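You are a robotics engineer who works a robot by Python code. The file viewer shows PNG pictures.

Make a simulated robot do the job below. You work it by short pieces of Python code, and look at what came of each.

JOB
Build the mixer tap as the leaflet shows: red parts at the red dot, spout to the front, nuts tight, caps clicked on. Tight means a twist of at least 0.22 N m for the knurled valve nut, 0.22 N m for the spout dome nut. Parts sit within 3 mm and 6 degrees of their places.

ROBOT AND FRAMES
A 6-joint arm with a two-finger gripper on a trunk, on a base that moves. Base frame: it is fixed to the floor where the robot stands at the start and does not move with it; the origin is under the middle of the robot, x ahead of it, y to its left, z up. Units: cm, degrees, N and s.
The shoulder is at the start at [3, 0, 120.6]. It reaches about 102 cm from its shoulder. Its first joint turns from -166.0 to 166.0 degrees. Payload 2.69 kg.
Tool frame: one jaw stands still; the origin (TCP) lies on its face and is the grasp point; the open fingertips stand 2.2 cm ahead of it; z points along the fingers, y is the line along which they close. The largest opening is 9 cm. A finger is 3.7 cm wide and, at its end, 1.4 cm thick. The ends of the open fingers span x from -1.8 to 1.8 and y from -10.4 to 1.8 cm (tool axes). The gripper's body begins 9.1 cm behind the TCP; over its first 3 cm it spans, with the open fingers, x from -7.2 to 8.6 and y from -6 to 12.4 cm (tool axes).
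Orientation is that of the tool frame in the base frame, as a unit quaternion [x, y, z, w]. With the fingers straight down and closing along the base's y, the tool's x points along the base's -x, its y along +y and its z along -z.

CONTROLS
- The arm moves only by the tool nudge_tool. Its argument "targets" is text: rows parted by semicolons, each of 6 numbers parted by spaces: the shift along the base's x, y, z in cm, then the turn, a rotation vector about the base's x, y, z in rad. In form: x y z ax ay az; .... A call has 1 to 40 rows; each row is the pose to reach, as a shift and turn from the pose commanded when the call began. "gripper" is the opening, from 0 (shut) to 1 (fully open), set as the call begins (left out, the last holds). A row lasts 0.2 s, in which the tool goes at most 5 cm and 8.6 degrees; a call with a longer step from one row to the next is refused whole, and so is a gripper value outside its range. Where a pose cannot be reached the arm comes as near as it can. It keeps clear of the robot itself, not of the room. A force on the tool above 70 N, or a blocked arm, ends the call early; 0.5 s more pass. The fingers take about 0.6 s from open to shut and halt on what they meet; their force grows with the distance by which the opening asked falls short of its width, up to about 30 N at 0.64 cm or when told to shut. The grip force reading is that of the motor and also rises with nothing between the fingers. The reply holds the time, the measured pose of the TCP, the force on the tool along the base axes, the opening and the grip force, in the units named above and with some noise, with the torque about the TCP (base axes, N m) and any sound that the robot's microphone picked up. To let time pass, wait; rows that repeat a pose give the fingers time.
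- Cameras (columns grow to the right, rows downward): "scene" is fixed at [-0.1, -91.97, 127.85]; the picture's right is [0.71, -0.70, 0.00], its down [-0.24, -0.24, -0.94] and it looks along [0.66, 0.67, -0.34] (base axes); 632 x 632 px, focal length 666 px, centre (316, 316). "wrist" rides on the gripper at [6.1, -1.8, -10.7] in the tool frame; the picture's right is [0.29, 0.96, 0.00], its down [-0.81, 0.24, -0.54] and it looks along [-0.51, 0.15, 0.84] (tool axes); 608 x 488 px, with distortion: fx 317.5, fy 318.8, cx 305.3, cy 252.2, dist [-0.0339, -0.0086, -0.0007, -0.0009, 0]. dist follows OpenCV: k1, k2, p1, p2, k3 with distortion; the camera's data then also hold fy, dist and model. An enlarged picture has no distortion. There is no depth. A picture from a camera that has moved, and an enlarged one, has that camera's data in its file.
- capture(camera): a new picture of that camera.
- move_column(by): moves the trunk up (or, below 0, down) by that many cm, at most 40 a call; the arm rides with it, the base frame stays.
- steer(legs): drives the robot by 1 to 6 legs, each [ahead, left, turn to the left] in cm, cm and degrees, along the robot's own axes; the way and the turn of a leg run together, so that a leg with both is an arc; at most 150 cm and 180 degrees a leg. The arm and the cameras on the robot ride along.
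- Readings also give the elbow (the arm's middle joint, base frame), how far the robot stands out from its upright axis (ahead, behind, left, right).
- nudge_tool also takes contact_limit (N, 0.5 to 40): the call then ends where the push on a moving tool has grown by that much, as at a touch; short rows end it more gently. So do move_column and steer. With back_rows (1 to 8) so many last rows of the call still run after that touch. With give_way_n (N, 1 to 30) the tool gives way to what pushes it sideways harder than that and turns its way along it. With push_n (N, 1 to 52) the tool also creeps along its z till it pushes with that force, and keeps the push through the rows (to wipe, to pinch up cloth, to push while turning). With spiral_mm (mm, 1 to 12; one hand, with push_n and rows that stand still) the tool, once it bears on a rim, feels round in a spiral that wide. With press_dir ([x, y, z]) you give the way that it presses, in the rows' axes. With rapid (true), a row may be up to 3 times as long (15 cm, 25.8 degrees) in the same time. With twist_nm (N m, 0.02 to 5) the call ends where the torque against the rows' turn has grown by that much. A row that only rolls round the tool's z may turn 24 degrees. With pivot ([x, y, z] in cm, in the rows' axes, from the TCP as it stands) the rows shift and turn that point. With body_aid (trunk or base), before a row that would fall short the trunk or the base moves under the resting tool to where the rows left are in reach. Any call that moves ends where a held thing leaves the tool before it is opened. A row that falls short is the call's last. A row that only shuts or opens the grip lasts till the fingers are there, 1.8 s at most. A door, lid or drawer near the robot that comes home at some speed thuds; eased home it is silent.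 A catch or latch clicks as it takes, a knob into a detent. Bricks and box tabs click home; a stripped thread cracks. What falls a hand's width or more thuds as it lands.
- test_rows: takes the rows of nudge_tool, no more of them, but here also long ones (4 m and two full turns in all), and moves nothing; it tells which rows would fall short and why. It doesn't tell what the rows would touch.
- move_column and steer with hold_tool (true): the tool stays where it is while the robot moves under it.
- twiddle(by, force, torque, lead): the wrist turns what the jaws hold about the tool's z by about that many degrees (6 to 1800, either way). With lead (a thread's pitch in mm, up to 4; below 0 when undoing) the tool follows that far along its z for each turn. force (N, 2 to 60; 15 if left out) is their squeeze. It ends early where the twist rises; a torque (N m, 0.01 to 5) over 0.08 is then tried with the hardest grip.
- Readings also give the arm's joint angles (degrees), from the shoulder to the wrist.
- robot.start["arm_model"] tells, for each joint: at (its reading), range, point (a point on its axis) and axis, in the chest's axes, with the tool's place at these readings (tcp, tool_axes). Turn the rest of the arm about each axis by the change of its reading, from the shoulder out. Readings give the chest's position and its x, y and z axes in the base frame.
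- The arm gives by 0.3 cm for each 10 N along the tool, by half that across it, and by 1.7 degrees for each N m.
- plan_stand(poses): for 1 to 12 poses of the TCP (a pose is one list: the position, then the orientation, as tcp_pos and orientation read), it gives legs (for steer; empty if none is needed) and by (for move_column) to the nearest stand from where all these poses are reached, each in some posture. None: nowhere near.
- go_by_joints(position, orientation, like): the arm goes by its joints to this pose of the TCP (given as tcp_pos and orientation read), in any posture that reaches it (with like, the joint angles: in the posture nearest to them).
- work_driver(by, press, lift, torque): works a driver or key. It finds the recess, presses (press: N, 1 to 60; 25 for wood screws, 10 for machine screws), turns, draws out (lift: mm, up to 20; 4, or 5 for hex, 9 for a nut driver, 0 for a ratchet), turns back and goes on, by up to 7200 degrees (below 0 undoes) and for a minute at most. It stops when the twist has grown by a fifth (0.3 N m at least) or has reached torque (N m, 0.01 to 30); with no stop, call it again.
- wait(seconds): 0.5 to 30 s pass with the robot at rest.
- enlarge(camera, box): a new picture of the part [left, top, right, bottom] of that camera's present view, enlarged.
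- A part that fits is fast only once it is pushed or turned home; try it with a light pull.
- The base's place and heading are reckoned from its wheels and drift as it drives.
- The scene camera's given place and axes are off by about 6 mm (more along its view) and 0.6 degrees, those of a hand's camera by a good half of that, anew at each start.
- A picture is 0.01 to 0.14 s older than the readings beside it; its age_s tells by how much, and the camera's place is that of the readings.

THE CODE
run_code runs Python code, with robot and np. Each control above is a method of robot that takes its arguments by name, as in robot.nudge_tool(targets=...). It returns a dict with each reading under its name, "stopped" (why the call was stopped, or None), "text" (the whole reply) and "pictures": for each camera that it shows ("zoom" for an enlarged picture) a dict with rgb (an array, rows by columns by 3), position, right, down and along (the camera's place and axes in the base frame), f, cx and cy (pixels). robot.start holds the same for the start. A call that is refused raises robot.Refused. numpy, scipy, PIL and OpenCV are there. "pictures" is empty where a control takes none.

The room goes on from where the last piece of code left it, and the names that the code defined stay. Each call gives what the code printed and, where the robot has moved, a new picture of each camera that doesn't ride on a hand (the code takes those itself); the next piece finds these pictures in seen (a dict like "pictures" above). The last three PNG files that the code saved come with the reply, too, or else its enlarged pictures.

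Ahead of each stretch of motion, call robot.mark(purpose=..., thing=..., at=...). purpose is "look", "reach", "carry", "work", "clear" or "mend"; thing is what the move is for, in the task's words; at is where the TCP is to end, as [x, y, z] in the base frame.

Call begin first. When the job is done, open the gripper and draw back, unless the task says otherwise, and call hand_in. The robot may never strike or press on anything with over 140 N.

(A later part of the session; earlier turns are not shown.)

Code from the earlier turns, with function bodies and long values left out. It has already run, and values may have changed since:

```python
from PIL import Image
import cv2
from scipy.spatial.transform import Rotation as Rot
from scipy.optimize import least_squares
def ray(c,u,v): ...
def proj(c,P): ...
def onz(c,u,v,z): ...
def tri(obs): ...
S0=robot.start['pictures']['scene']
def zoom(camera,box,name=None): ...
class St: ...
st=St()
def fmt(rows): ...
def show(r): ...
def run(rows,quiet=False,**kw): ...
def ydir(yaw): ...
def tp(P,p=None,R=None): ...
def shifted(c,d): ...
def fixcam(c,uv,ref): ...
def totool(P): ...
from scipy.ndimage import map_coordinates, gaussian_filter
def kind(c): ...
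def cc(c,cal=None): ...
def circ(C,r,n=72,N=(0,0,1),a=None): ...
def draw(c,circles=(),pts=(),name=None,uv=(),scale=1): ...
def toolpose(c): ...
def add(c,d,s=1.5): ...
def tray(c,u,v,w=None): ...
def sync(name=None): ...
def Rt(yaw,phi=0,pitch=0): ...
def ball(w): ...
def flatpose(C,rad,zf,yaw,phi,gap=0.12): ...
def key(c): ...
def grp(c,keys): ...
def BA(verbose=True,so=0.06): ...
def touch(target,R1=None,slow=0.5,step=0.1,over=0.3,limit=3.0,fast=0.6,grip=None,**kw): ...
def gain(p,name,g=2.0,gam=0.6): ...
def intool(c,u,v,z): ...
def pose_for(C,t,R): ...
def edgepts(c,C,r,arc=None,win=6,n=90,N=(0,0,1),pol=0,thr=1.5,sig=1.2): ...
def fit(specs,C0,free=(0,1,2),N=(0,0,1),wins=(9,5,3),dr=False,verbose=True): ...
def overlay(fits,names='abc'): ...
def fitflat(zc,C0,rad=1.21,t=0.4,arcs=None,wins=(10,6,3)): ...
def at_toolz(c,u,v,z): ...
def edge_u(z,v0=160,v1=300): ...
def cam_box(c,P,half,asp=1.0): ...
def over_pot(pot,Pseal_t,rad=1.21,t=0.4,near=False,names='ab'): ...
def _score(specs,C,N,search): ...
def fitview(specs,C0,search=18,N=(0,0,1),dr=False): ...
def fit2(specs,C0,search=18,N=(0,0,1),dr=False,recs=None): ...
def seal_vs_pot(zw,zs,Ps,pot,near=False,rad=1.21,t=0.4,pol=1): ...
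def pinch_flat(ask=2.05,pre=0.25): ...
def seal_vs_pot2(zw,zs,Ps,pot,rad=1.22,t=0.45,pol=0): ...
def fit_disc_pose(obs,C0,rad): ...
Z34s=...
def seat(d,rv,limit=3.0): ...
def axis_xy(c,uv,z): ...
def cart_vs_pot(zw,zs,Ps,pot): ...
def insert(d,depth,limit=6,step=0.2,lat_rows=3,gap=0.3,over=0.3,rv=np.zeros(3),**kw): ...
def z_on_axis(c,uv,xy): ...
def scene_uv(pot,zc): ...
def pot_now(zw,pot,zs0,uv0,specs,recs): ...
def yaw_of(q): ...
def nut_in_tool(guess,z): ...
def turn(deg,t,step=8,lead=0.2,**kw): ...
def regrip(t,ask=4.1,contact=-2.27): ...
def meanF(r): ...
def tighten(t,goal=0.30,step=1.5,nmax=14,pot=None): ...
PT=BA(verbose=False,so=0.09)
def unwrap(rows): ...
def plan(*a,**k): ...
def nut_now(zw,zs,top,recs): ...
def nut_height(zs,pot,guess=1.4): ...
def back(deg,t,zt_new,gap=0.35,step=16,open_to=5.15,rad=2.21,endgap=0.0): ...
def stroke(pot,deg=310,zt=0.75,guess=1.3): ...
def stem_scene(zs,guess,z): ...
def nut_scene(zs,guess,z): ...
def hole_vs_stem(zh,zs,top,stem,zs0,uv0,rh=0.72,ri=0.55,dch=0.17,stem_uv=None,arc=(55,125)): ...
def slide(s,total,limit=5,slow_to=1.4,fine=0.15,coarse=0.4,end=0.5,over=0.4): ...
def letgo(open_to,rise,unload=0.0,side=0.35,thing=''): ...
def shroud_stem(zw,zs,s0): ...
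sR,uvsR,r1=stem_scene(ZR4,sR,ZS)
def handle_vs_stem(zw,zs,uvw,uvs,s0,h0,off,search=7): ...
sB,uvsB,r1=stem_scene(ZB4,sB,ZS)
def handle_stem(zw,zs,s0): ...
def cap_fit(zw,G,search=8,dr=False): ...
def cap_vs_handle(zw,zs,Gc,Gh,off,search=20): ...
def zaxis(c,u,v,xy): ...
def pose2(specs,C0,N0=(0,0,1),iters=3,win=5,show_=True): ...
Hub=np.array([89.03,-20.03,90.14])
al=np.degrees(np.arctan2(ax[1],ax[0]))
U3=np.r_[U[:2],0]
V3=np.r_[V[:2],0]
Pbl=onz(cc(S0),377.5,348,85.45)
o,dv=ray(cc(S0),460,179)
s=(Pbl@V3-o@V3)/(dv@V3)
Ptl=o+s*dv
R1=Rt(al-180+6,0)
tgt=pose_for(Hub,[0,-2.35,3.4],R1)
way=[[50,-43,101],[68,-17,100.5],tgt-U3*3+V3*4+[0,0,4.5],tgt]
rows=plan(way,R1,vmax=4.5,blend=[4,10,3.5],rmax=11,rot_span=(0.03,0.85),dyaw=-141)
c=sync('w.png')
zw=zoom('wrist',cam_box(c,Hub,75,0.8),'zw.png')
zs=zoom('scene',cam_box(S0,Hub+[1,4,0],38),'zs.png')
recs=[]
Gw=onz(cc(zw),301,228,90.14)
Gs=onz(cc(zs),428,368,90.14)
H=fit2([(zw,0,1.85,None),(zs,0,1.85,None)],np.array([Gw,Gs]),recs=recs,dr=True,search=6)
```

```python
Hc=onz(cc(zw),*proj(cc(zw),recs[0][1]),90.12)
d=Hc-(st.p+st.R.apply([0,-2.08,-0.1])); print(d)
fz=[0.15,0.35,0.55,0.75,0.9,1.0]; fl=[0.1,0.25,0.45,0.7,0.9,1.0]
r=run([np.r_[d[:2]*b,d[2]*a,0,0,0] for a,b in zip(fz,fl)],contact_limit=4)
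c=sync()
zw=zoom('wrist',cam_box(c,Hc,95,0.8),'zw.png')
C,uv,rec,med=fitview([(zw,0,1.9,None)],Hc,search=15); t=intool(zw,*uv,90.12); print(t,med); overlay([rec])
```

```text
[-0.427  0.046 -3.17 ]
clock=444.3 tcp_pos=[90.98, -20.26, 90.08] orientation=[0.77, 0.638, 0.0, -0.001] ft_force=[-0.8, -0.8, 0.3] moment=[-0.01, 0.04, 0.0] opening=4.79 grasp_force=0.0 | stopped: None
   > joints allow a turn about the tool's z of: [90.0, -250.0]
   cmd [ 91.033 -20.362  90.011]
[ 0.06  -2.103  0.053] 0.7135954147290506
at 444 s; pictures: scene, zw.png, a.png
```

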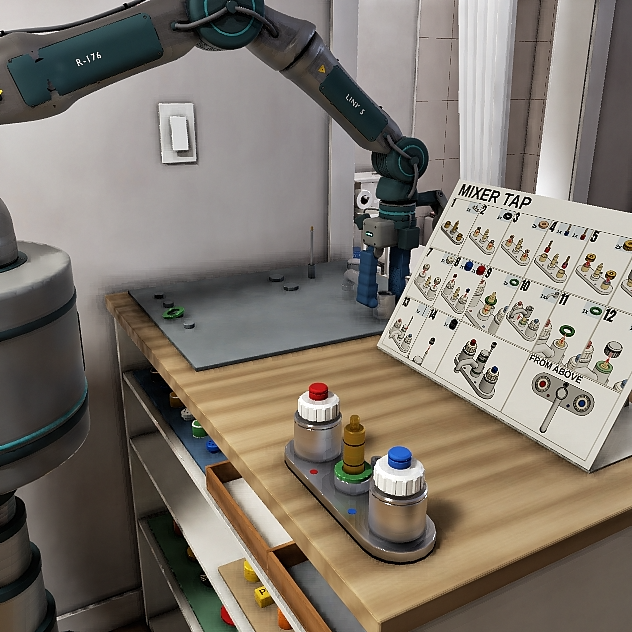

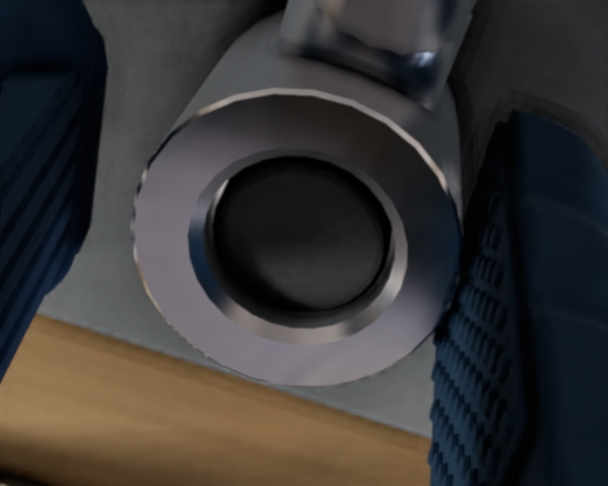

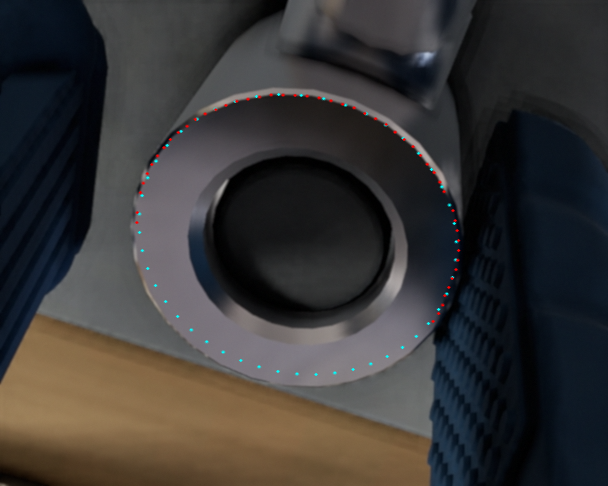

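```python
r=run([[0,0,0,0,0,0]]*3,gripper=3.1/9)
c=sync('w.png'); Wsp0=c
zw=zoom('wrist',cam_box(c,Hc,95,0.8),'zw.png'); Zsp0=zw
C,uv,rec,med=fitview([(zw,0,1.92,[(200,340)]),(zw,0,1.95,[(20,160)])],Hc,search=15,dr=True); t_hub=intool(zw,*uv,90.12); print(t_hub,med,rec[4]); overlay([rec])
# front direction from the pots and the dots
pl=PT['pR']-PT['pB']; front=np.degrees(np.arctan2(pl[1],pl[0]))+90; print('front',front, np.degrees(np.arctan2(*(sR-sB)[1::-1]))+90)
yaw0=yaw_of(st.R.as_quat()); print(yaw0)
```

```text
clock=445.5 tcp_pos=[90.91, -20.27, 90.15] orientation=[0.77, 0.638, 0.0, -0.002] ft_force=[-2.0, 1.0, -0.3] moment=[0.01, 0.01, -0.05] opening=3.92 grasp_force=24.4 | stopped: None
   > mean force: [-1.17, 0.53, 0.05]
   > joints allow a turn about the tool's z of: [90.0, -250.0]
   cmd [ 90.964 -20.466  90.171]
[-0.032 -2.028 -0.031] 0.3474668027049949 0.03397848499152218
front 163.78808913432454 163.93836450328118
-100.55068028908883
at 446 s; pictures: scene, w.png, zw.png, a.png
```

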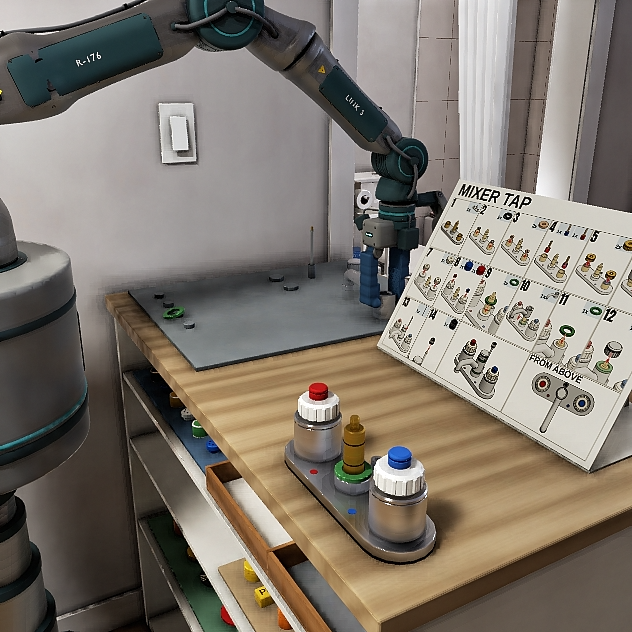

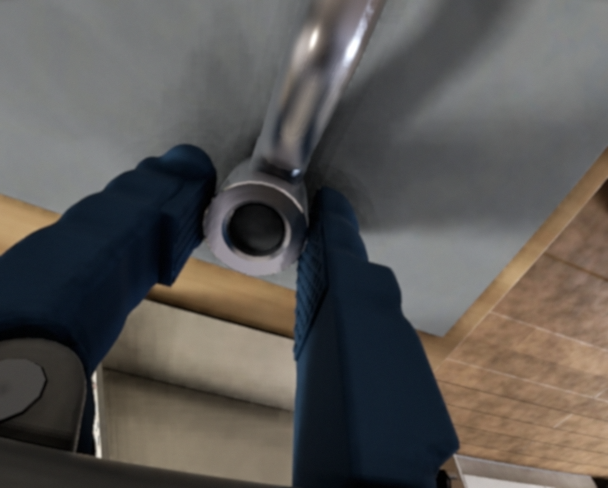

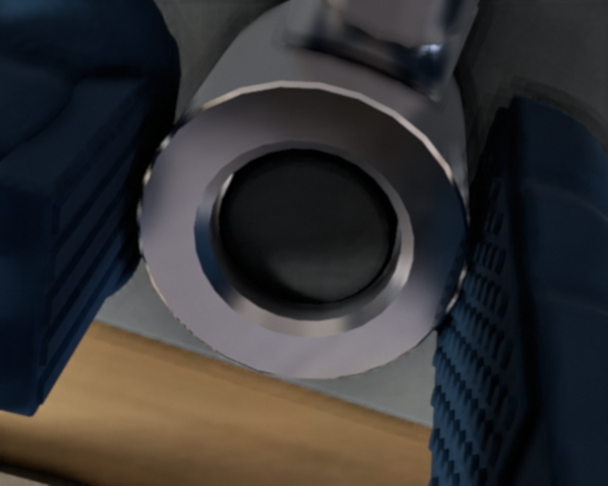

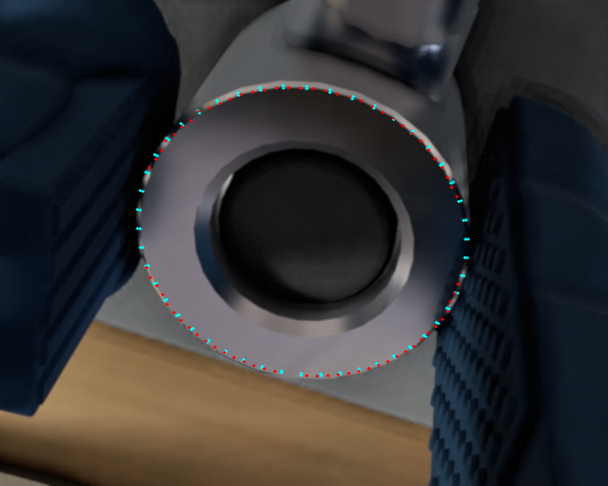

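```python
zs=zoom('scene',cam_box(S0,Hub+[1,4,0],38),'zs0.png'); Zsp0s=zs
t_hub=np.array([-0.03,-2.0,-0.03])
R1=Rt(yaw0+(163.85-al),0)
Ptip=np.array([45.32,-52.31,94.32])
tgt=pose_for(Ptip+[0,0,4.42+0.6],t_hub,R1); print(tgt)
way=[st.p+[0,0.3,6],[80,-14.5,101],[64,-23,102],[tgt[0]+1.5,tgt[1]+3,102],tgt+[0,0,1.0],tgt]
rows=plan(way,R1,vmax=3.8,blend=[4,6,10,2.5,1.2],amax=1.0,rmax=7,rot_span=(0.1,0.85)); print(len(rows), robot.test_rows(targets=fmt(rows))['text'][:300])
worst=99
for q in rows:
    p=st.p+q[:3]; R=Rot.from_rotvec(q[3:])*st.R; k=p+R.apply([-7.2,12.4,-9.1])
    if k@U3>80: worst=min(worst,k@V3)
print('least v of the corner',worst)
assert worst>-3.5
robot.mark(purpose='carry',thing='spout',at=[float(x) for x in pose_for([45.32,-52.31,92.3],t_hub,R1)])
r=run(rows)
c=sync('w.png')
G=st.p+st.R.apply(t_hub)
zw=zoom('wrist',cam_box(c,G,95,0.8),'zw.png')
zs=zoom('scene',cam_box(S0,Ptip+[0,0,1.0],50),'zs.png')
```

```text
[ 45.64  -50.336  99.31 ]
23 every row is in reach
least v of the corner -2.642654203159367
clock=447.9 tcp_pos=[74.57, -17.33, 101.32] orientation=[0.58, 0.814, 0.002, -0.001] ft_force=[-0.4, 0.5, -0.1] moment=[-0.04, 0.03, 0.03] opening=3.11 grasp_force=0.1 | stopped: stopped in row 10: the held thing left the tool; the commanded pose is now the measured one
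   > joints allow a turn about the tool's z of: [120.0, -220.0]
   > stopped in row 10: the held thing left the tool; the commanded pose is now the measured one
   cmd [ 74.57 -17.33 101.32]
at 448 s; pictures: scene, w.png, zw.png, zs.png
```

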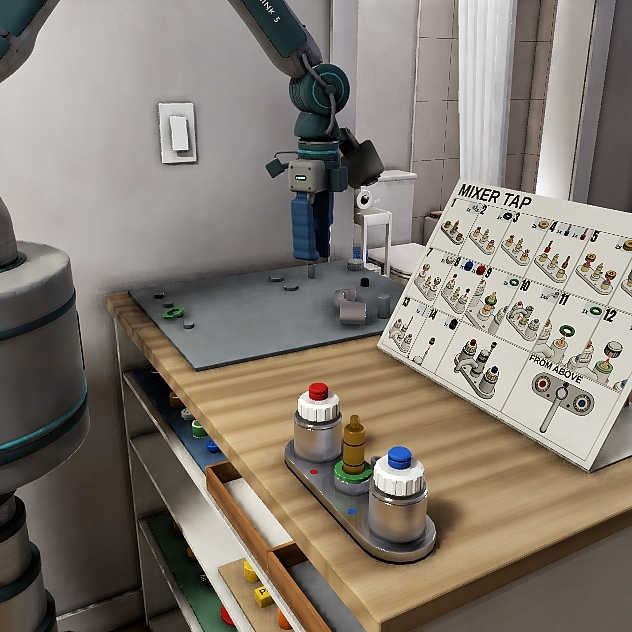

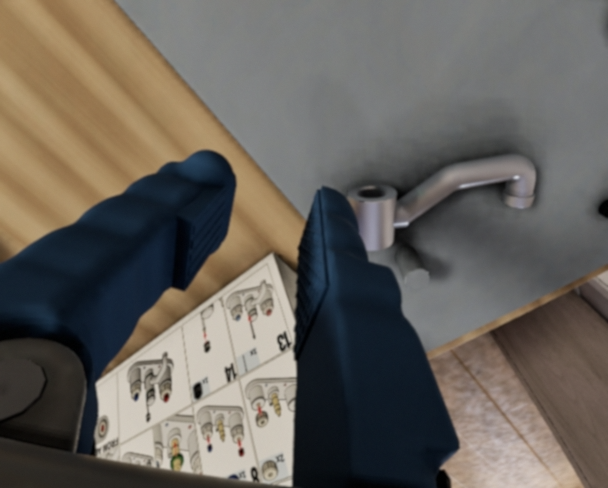

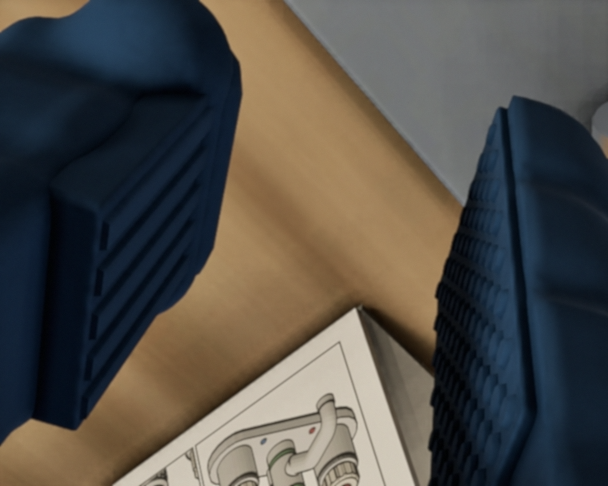

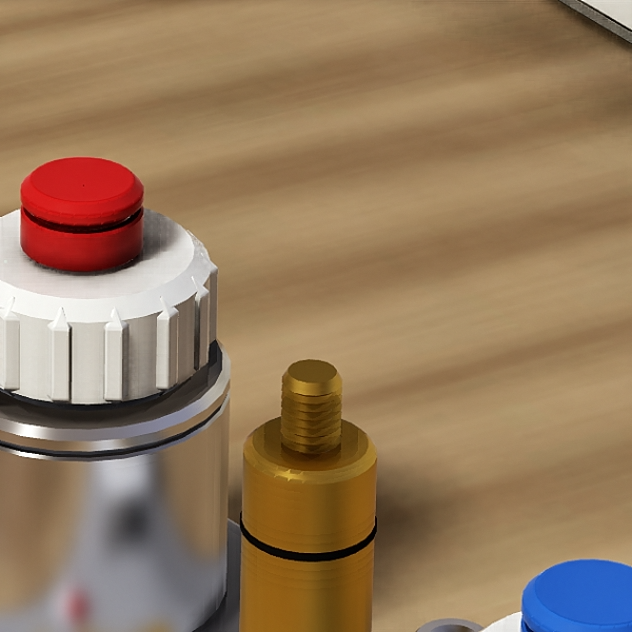

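```python
print(st.last['text'])
Wf=c
Zfw=zoom('wrist',[335,115,555,295],'a.png')
Zfs=zoom('scene',[315,260,405,350],'b.png')
Zfm=zoom('scene',[120,215,420,380],'c.png')
```

```text
clock: 447.9
tcp_pos: [74.57, -17.33, 101.32]
orientation: [0.58, 0.814, 0.002, -0.001]
ft_force: [-0.4, 0.5, -0.1]
moment: [-0.04, 0.03, 0.03]
opening: 3.11
grasp_force: 0.1
joint angles: [23.0, 33.6, 0.0, 107.9, 0.4, 38.3, 47.8]
elbow: [50.04, -7.31, 152.26]
joints allow a turn about the tool's z of: [120.0, -220.0]
trunk travel left (down, up): [-27.5, 26.5]
robot x, y, heading: [22.82, 2.98, 0.1]
stands out: [66.1, 27.0, 27.0, 27.0]
chest position: [23.55, 3.08, 120.56]
chest axes: [[1.0, 0.001, -0.0048], [-0.001, 1.0, 0.0003], [0.0048, -0.0003, 1.0]]
stopped in row 10: the held thing left the tool; the commanded pose is now the measured one
at 448 s; pictures: a.png, b.png, c.png
```

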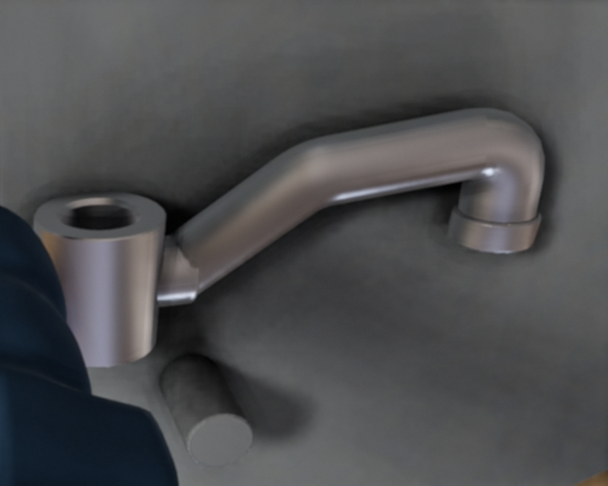

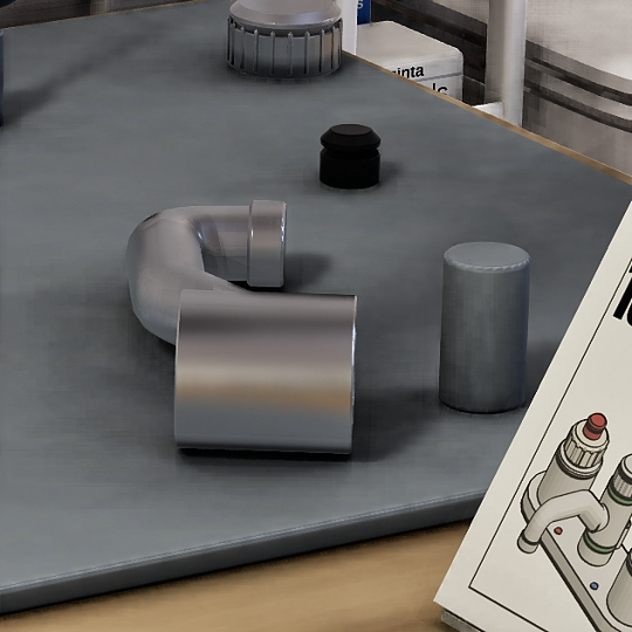

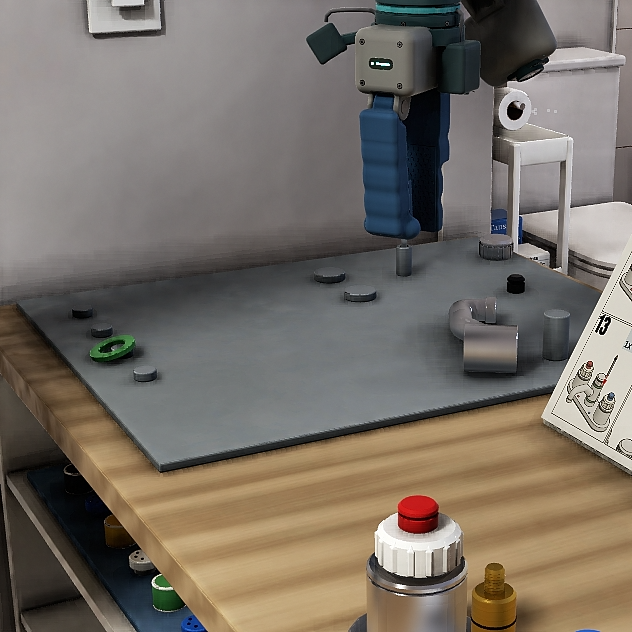

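```python
am=robot.start['arm_model']; print(am)
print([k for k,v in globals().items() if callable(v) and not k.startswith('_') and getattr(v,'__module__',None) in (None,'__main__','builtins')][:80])
# hub end faces
def tr(a,b): 
    P,e=tri([(cc(Zfw),*a),(cc(Zfs),*b)]); print(P.round(2),round(2*e[0],2)); return P
Ht=tr((100,215),(178,371)); Nz=tr((495,233),(268,244)); Pg=tr((219,439),(487,256))
for uv_ in [(200,455),(300,565),(362,632),(110,305)]:
    P=onz(cc(S0),*uv_,85.42); print('edge',P.round(1),round(P@U3,1),round(P@V3,1))
zt=zoom('scene',[130,380,382,632],'a.png')
```

```text
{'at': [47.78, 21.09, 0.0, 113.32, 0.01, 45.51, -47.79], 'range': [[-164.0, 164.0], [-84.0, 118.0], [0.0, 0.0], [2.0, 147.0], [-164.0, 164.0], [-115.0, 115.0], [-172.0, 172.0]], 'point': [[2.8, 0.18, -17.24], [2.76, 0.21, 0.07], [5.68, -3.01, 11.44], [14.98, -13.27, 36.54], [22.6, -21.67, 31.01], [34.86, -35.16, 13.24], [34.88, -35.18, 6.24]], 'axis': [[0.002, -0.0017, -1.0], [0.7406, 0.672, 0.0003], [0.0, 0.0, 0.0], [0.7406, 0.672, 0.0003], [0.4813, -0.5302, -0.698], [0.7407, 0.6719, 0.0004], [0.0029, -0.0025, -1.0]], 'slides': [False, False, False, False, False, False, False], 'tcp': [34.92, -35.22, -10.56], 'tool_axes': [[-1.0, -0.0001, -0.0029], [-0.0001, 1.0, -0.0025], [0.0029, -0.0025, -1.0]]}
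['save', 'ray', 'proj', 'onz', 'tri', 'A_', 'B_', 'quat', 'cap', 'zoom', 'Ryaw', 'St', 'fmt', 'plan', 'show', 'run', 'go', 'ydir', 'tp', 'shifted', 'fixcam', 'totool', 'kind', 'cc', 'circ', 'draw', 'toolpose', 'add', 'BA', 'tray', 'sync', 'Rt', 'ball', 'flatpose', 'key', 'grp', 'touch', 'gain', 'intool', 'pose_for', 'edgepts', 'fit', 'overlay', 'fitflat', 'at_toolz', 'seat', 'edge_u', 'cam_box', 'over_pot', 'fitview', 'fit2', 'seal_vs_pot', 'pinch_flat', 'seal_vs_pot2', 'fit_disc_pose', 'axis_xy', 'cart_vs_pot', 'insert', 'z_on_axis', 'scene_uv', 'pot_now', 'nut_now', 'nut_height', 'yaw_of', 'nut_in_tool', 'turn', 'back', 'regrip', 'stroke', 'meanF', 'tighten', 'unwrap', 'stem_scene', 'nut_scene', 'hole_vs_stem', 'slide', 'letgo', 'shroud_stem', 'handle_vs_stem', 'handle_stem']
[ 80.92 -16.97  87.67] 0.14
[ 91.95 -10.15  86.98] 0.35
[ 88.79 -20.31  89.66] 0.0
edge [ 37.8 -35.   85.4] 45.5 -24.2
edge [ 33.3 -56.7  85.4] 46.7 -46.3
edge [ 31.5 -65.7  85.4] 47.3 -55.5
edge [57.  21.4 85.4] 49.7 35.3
at 448 s; pictures: a.png
```

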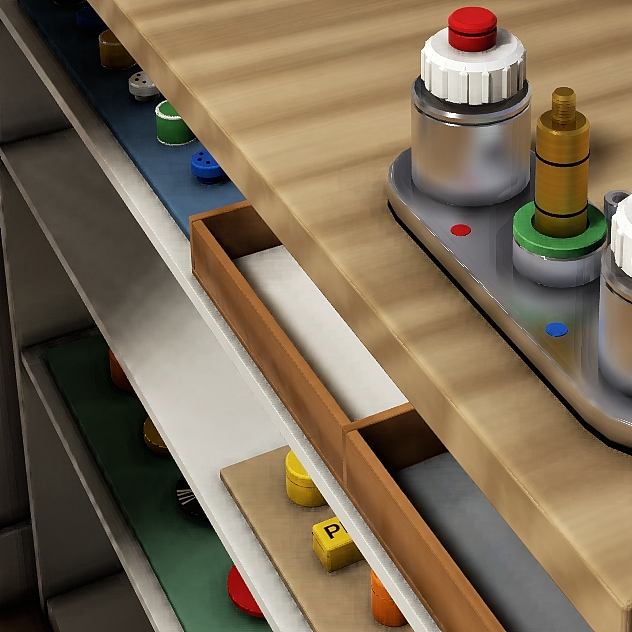

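```python
for uv_ in [(125,22),(330,262),(590,575)]:
    P=onz(cc(zt),*uv_,85.42); print('edge',P.round(1),round(P@U3,1),round(P@V3,1))
AP=np.array(am['point']);AA=np.array(am['axis']);A0=np.array(am['at']);RG=np.array(am['range'])
TA=Rot.from_matrix(np.array(am['tool_axes']).T)
def chest():
    return np.array(st.last['chest position']),np.array(st.last['chest axes']).T
def fk(q,ch=None,pts=False):
    cp,cR=chest() if ch is None else ch
    R=np.eye(3);T=np.zeros(3);P=[]
    for i in range(7):
        P.append(R@AP[i]+T)
        if i==2: continue
        Ri=Rot.from_rotvec(AA[i]/np.linalg.norm(AA[i])*np.radians(q[i]-A0[i])).as_matrix()
        T=R@(AP[i]-Ri@AP[i])+T; R=R@Ri
    p=cp+cR@(R@np.array(am['tcp'])+T); Rr=Rot.from_matrix(cR@R)*TA
    return (p,Rr,[cp+cR@x for x in P]) if pts else (p,Rr)
def ik(p,R,q0,ch=None):
    idx=[0,1,3,4,5,6]
    def f(x):
        q=np.zeros(7);q[idx]=x; a,b=fk(q,ch); return np.r_[a-p,20*(b*R.inv()).as_rotvec()]
    s=least_squares(f,np.array(q0,float)[idx]); q=np.zeros(7);q[idx]=s.x; return q,np.abs(s.fun).max()
q=np.array(st.last['joint angles']); p_,R_=fk(q); print(p_,st.last['tcp_pos'],R_.as_quat(),st.last['orientation'])
# spout centre line from the wrist zoom
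def P_(u,v,z): return onz(cc(Zfw),u,v,z)
Zs=None
Hb=onz(cc(Zfs),355,374,87.7); print('hub bottom (scene)',Hb, 'top',onz(cc(Zfs),178,371,87.7))
for nm,u,v,z in [('hubtop',100,215,87.7),('root',190,268,87.55),('knee',318,172,87.2),('mid',400,158,87.1),('bend',498,142,86.95),('noz',495,233,86.92)]:
    print(nm,P_(u,v,z).round(2))
big=cv2.resize(np.asarray(Zfw['rgb']).astype(np.uint8),None,fx=2,fy=2,interpolation=cv2.INTER_CUBIC); Image.fromarray(np.clip(big*1.3,0,255).astype(np.uint8)).save('a.png')
```

```text
edge [ 46.  -18.6  85.4] 49.2 -6.3
edge [ 39.  -44.6  85.4] 49.1 -33.1
edge [ 33.5 -64.3  85.4] 48.8 -53.6
[ 74.391 -16.983 101.466] [74.57, -17.33, 101.32] [0.581 0.814 0.001 0.   ] [0.58, 0.814, 0.002, -0.001]
hub bottom (scene) [ 83.769 -20.293  87.7  ] top [ 80.76 -17.03  87.7 ]
hubtop [ 80.97 -17.01  87.7 ]
root [ 84.64 -16.72  87.55]
knee [ 85.73 -12.18  87.2 ]
mid [ 87.5  -10.43  87.1 ]
bend [89.63 -8.37 86.95]
noz [ 92.2  -10.22  86.92]
at 448 s; pictures: a.png
```

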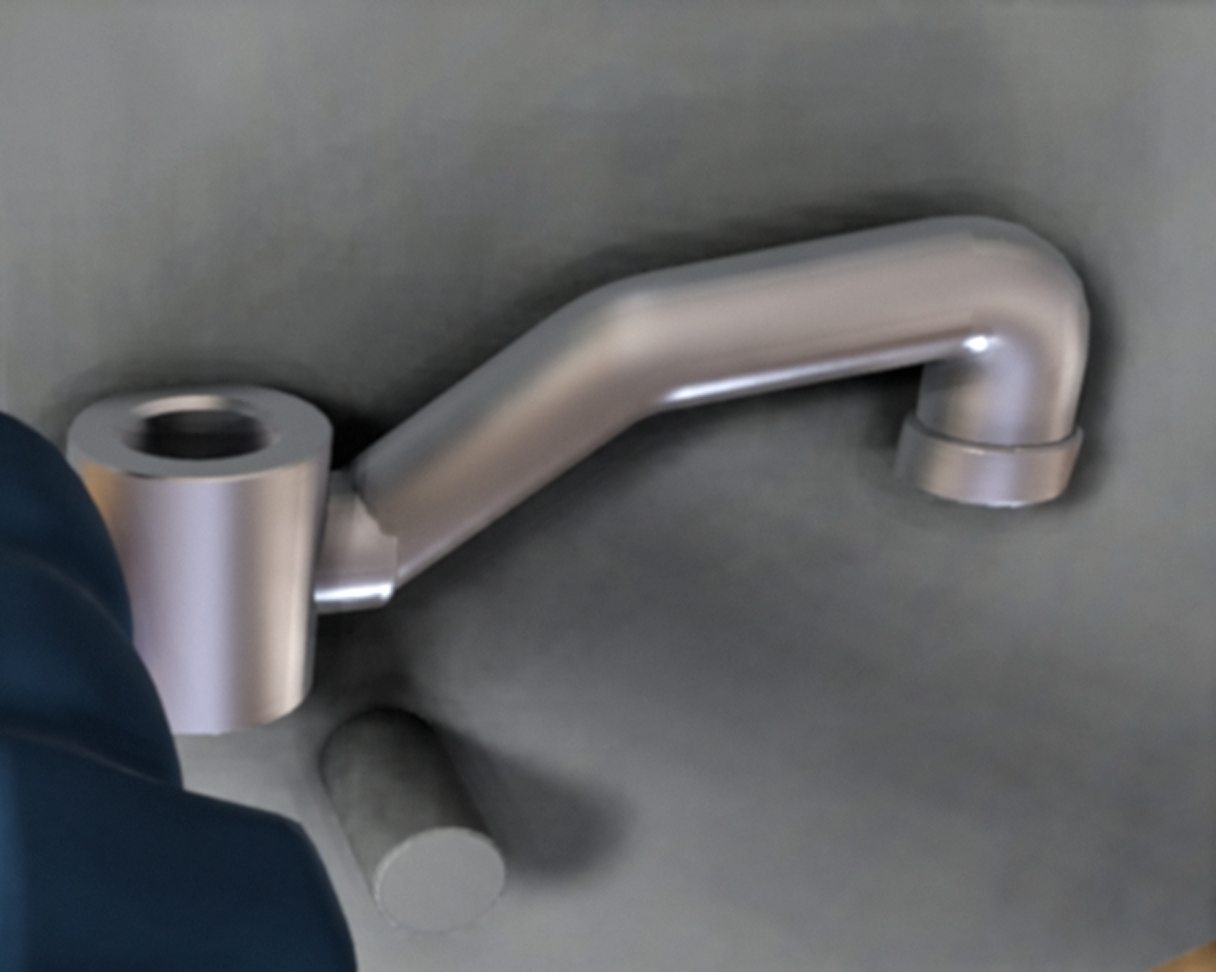

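```python
def Sframe(az):   # upright spout frame
    return Rot.from_euler('z',az,degrees=True)
# tool in the spout's frame: x=-Xs, y=+Zs, z=+Ys
R_ST=Rot.from_matrix(np.array([[-1,0,0],[0,0,1],[0,1,0]]).T); print(np.linalg.det(R_ST.as_matrix()))
p_ST=np.array([9.2,-1.05,4.75+1.0])
def place_pose(az,zb,extra=Rot.identity()):
    S=Sframe(az); return np.array([45.32,-52.31,zb])+S.apply(p_ST), S*R_ST*extra
cp,cR=chest()
for dz in (0,-12,-25):
  for az in (164,180,195):
    p,R=place_pose(az,87.87)
    for q0 in ([60,60,0,120,0,-80,90],[60,60,0,120,170,80,-90],[60,60,0,120,-170,80,-90]):
        q,e=ik(p,R,q0,(cp+[0,0,dz],cR)); print(dz,az,p.round(1),q.round(0),round(e,2))
p,R=place_pose(164,95)
print(robot.plan_stand(poses=[list(map(float,np.r_[p,R.as_quat()])),list(map(float,np.r_[place_pose(164,87.87)[0],R.as_quat()]))]))
```

```text
0.9999999999999993
0 164 [ 36.8 -48.8  93.6] [  60.   70.    0.  125.   47. -100.  101.] 0.0
0 164 [ 36.8 -48.8  93.6] [ 60.  70.   0. 125. 227. 100. -79.] 0.0
0 164 [ 36.8 -48.8  93.6] [  60.   70.    0.  125. -133.  100.  -79.] 0.0
0 180 [ 36.1 -51.3  93.6] [  72.   70.    0.  127.   19. -106.   96.] 0.0
0 180 [ 36.1 -51.3  93.6] [ 72.  70.   0. 127. 199. 106. -84.] 0.0
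0 180 [ 36.1 -51.3  93.6] [  72.   70.    0.  127. -161.  106.  -84.] 0.0
0 195 [ 36.2 -53.7  93.6] [  84.   70.    0.  124.   -9. -104.   88.] 0.0
0 195 [ 36.2 -53.7  93.6] [ 84.  70.   0. 124. 171. 104. -92.] 0.0
0 195 [ 36.2 -53.7  93.6] [  84.   70.    0.  124. -189.  104.  -92.] 0.0
-12 164 [ 36.8 -48.8  93.6] [ 60.  51.   0. 136.  46. -94.  95.] 0.0
-12 164 [ 36.8 -48.8  93.6] [ 60.  51.   0. 136. 226.  94. -85.] 0.0
-12 164 [ 36.8 -48.8  93.6] [  60.   51.    0.  136. -134.   94.  -85.] 0.0
-12 180 [ 36.1 -51.3  93.6] [ 72.  51.   0. 138.  18. -98.  93.] 0.0
-12 180 [ 36.1 -51.3  93.6] [ 72.  51.   0. 138. 198.  98. -87.] 0.0
-12 180 [ 36.1 -51.3  93.6] [  72.   51.    0.  138. -162.   98.  -87.] 0.0
-12 195 [ 36.2 -53.7  93.6] [ 84.  51.   0. 135.  -9. -96.  89.] 0.0
-12 195 [ 36.2 -53.7  93.6] [ 84.  51.   0. 135. 171.  96. -91.] 0.0
-12 195 [ 36.2 -53.7  93.6] [  84.   51.    0.  135. -189.   96.  -91.] 0.0
-25 164 [ 36.8 -48.8  93.6] [ 60.  28.   0. 141.  47. -82.  82.] 0.0
-25 164 [ 36.8 -48.8  93.6] [ 60.  28.   0. 141. 227.  82. -98.] 0.0
-25 164 [ 36.8 -48.8  93.6] [  60.   28.    0.  141. -133.   82.  -98.] 0.0
-25 180 [ 36.1 -51.3  93.6] [ 72.  27.   0. 143.  18. -81.  87.] 0.0
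-25 180 [ 36.1 -51.3  93.6] [ 72.  27.   0. 143. 198.  81. -93.] 0.0
-25 180 [ 36.1 -51.3  93.6] [  72.   27.    0.  143. -162.   81.  -93.] 0.0
-25 195 [ 36.2 -53.7  93.6] [ 84.  28.   0. 140.  -9. -78.  92.] 0.0
-25 195 [ 36.2 -53.7  93.6] [ 84.  28.   0. 140. 171.  78. -88.] 0.0
-25 195 [ 36.2 -53.7  93.6] [  84.   28.    0.  140. -189.   78.  -88.] 0.0
{'stopped': None, 'text': 'legs: []\nby: 0.0', 'legs': [], 'by': 0.0, 'pictures': {}}
at 448 s; pictures: scene
```

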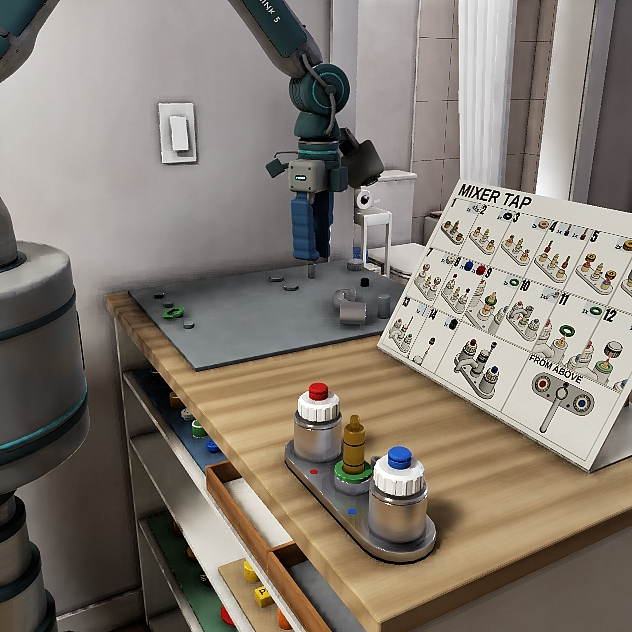

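```python
az0=43.5
Xs=np.array([np.cos(np.radians(az0)),np.sin(np.radians(az0)),0])
Gp=np.array([87.42,-10.52,87.15])
for pt in (7,-7):
    print(pt,Rt(az0,2,pt).apply([0,0,-1])@Xs)
sg=7 if Rt(az0,2,7).apply([0,0,-1])@Xs>0 else -7
R1=Rt(az0,2,sg)
tgt=pose_for(Gp,[0,-1.45,1.0+3.9],R1); print(tgt)
way=[[83,-12.5,98.5],tgt+[0,0,1.5],tgt]
rows=plan(way,R1,vmax=3,blend=[4,1.5],rmax=8.3,rot_span=(0,0.85)); print(len(rows), robot.test_rows(targets=fmt(rows))['text'][:300])
robot.mark(purpose='mend',thing='spout',at=[float(x) for x in pose_for(Gp,[0,-1.1,1.0],R1)])
r=run(rows,gripper=2.9/9)
c=sync('w.png'); Wh=c
Zhw=zoom('wrist',[150,0,450,300],'zw.png')
Zhs=zoom('scene',[315,250,405,340],'zs.png')
```

```text
7 0.1218693434051475
-7 -0.12186934340514753
[86.972 -9.181 92.061]
19 every row is in reach
clock=452.3 tcp_pos=[86.72, -9.2, 92.04] orientation=[-0.371, 0.926, -0.005, -0.063] ft_force=[-0.5, 0.8, -0.1] moment=[0.01, 0.0, 0.04] opening=2.91 grasp_force=0.0 | stopped: None
   > joints allow a turn about the tool's z of: [220.0, -120.0]
   cmd [86.972 -9.181 92.061]
at 452 s; pictures: scene, w.png, zw.png, zs.png
```

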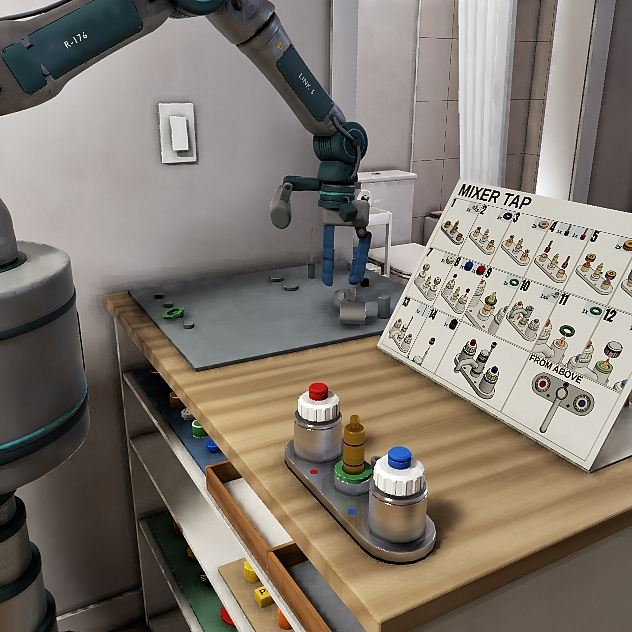

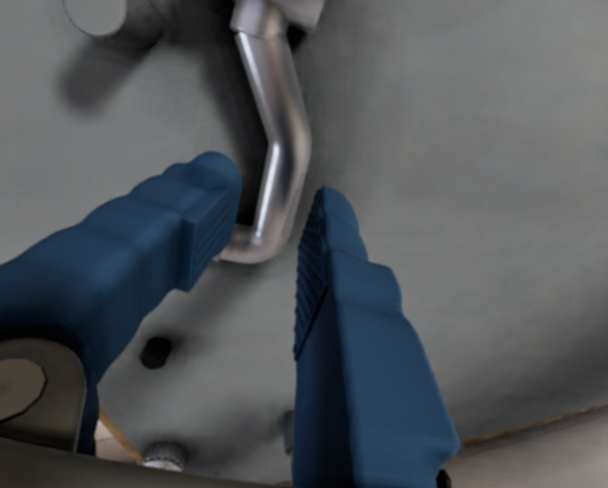

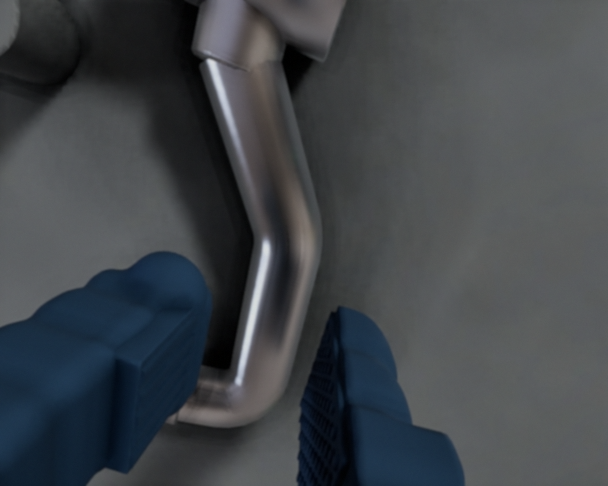

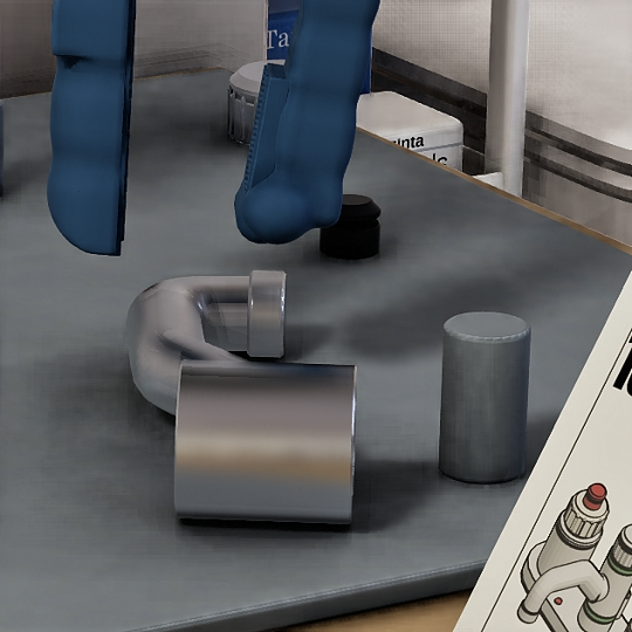

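```python
sl=np.radians(3.4)
Xs3=np.array([np.cos(np.radians(az0))*np.cos(sl),np.sin(np.radians(az0))*np.cos(sl),-np.sin(sl)]); Zs3=np.array([-np.sin(np.radians(az0)),np.cos(np.radians(az0)),0])
O=Gp-9.2*Xs3-4.75*Zs3; print(O)
def rect(c,O,X,Z,xr=(-3,15),zr=(-1.5,7.5),s=60,g=1.6):
    xs=np.arange(xr[0],xr[1],1/s); zs=np.arange(zr[1],zr[0],-1/s)
    P=O+xs[None,:,None]*X+zs[:,None,None]*Z; uv=proj(cc(c),P.reshape(-1,3)).reshape(len(zs),len(xs),2).astype(np.float32)-0.5
    im=cv2.remap(np.asarray(c['rgb']).astype(np.uint8),uv[...,0],uv[...,1],cv2.INTER_CUBIC); im=(255*np.clip(im/255.*g,0,1)**0.8).astype(np.uint8).copy()
    for x in range(int(np.ceil(xr[0])),int(xr[1])+1):
        for z in range(int(np.ceil(zr[0])),int(zr[1])+1):
            cv2.circle(im,(int((x-xr[0])*s),int((zr[1]-z)*s)),2,(255,0,0) if (x%5 or z%5) else (0,255,0),-1)
    return im
Image.fromarray(rect(Zhw,O,Xs3,Zs3)).save('a.png'); Image.fromarray(rect(Zfw,O,Xs3,Zs3)).save('b.png')
```

```text
[ 84.028 -20.287  87.696]
at 452 s; pictures: a.png, b.png
```

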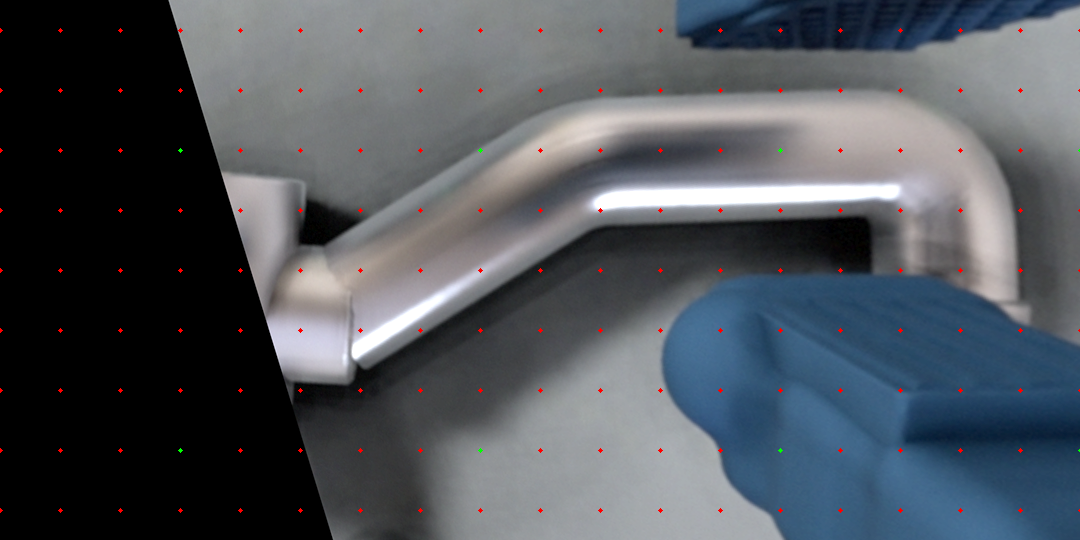

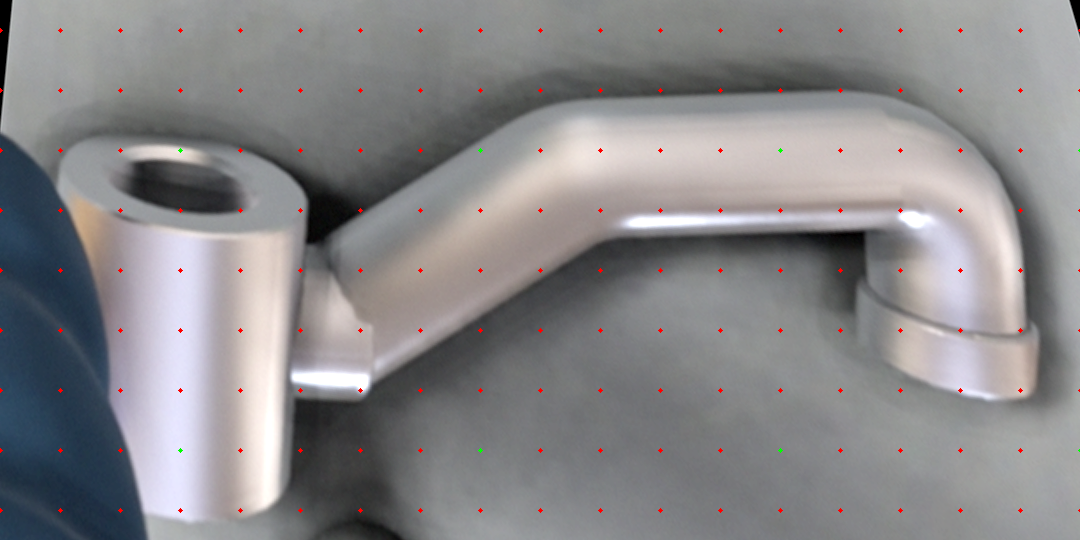

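```python
def sil_pts(c,A,B,r,side,f0,f1,n=14,win=5,thr=1.0):
    k=cc(c); ax_=(B-A)/np.linalg.norm(B-A); out=[]
    if '_sm' not in c: c['_sm']=gaussian_filter(np.sqrt(np.asarray(c['rgb']).astype(float)*255),(1.2,1.2,0))
    im=c['_sm']; s=np.arange(-win,win+.01,0.25)
    for f in np.linspace(f0,f1,n):
        M=A+(B-A)*f; v=M-k['position']; nn=np.cross(ax_,v); dd=np.linalg.norm(nn); nn/=dd
        P=M+side*nn*r/np.sqrt(1-(r/dd)**2); p=proj(k,P); t=proj(k,P+ax_*0.05)-p; t/=np.linalg.norm(t); nv=np.array([t[1],-t[0]])
        q=p+np.outer(s,nv)
        if q.min()<2 or q[:,0].max()>im.shape[1]-2 or q[:,1].max()>im.shape[0]-2: continue
        v=np.stack([map_coordinates(im[...,ch],[q[:,1]-.5,q[:,0]-.5],order=1) for ch in range(3)],1)
        m=np.linalg.norm(np.gradient(gaussian_filter(v,(2,0)),0.25,axis=0),axis=1); i=int(np.argmax(m))
        if 1<i<len(s)-2 and m[i]>thr: out.append(q[i])
    return np.array(out).reshape(-1,2)
def sil_res(c,e,A,B,r):
    k=cc(c); ax_=(B-A)/np.linalg.norm(B-A); out=[]
    for u,v in e:
        o,dv=ray(k,u,v); nn=np.cross(ax_,dv); nn/=np.linalg.norm(nn); out.append((abs((A-o)@nn)-r)*k['f']/np.linalg.norm((A+B)/2-o))
    return np.array(out)
def circ_res(c,e,C,r,N):
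    if len(e)==0: return np.zeros(0)
    uv=proj(cc(c),circ(C,r,360,N)); j=np.argmin(((e[:,None]-uv[None])**2).sum(2),1)
    t=uv[(j+1)%360]-uv[j-1]; t/=np.linalg.norm(t,axis=1)[:,None]; dd=e-uv[j]; return dd[:,0]*t[:,1]-dd[:,1]*t[:,0]
SH=dict(rh=2.0,H=4.42,xr=2.7,zr=2.2,xk=6.75,zk=4.78,xb=11.5,zb=4.95,rt=1.05,xn=12.62,rn=1.27,zn0=1.45,zn1=2.25)
def spout_parts(O,S,sh):
    W=lambda x,z: O+S.apply([x,0,z])
    return dict(hub=(W(0,0),W(0,sh['H']),sh['rh']),slope=(W(sh['xr'],sh['zr']),W(sh['xk'],sh['zk']),sh['rt']),top=(W(sh['xk'],sh['zk']),W(sh['xb'],sh['zb']),sh['rt']),
                neck=(W(sh['xn'],sh['zn1']),W(sh['xn'],4.0),sh['rt']),noz=(W(sh['xn'],sh['zn0']),W(sh['xn'],sh['zn1']),sh['rn']))
def draw_spout(c,O,S,sh,name,uv=(),g=1.3):
    im=np.clip(np.asarray(c['rgb']).astype(float)*g,0,255).astype(np.uint8).copy(); k=cc(c); pts=[]
    for nm,(A,B,r) in spout_parts(O,S,sh).items():
        ax_=(B-A)/np.linalg.norm(B-A)
        for f in np.linspace(0,1,12):
            M=A+(B-A)*f; nn=np.cross(ax_,M-k['position']); dd=np.linalg.norm(nn); nn/=dd
            for sd in (1,-1): pts.append(proj(k,M+sd*nn*r/np.sqrt(1-(r/dd)**2)))
        if nm in('hub','noz'): pts+=list(proj(k,circ(A,r,40,ax_+1e-6)))+list(proj(k,circ(B,r,40,ax_+1e-6)))
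    for col,L in (((0,255,255),pts),((255,0,0),uv)):
        for u,v in L:
            if abs(u)<5000 and abs(v)<5000: cv2.circle(im,(int(round((u-.5)*16)),int(round((v-.5)*16))),14,col,-1,cv2.LINE_AA,4)
    Image.fromarray(im).save(name)
def Slie(az,sl,roll=-90): return Rot.from_euler('z',az,degrees=True)*Rot.from_euler('y',sl,degrees=True)*Rot.from_euler('x',roll,degrees=True)
S_l=Slie(43,3.4); print(S_l.apply([0,0,1]))
O_l=np.array([84.0,-20.27,87.7])
draw_spout(Zfw,O_l,S_l,SH,'a.png'); draw_spout(Zfs,O_l,S_l,SH,'b.png'); draw_spout(Z34s,np.array([89.03,-20.03,85.72]),Sframe(73.4),SH,'c.png')
```

```text
[-0.682  0.731  0.   ]
at 452 s; pictures: a.png, b.png, c.png
```

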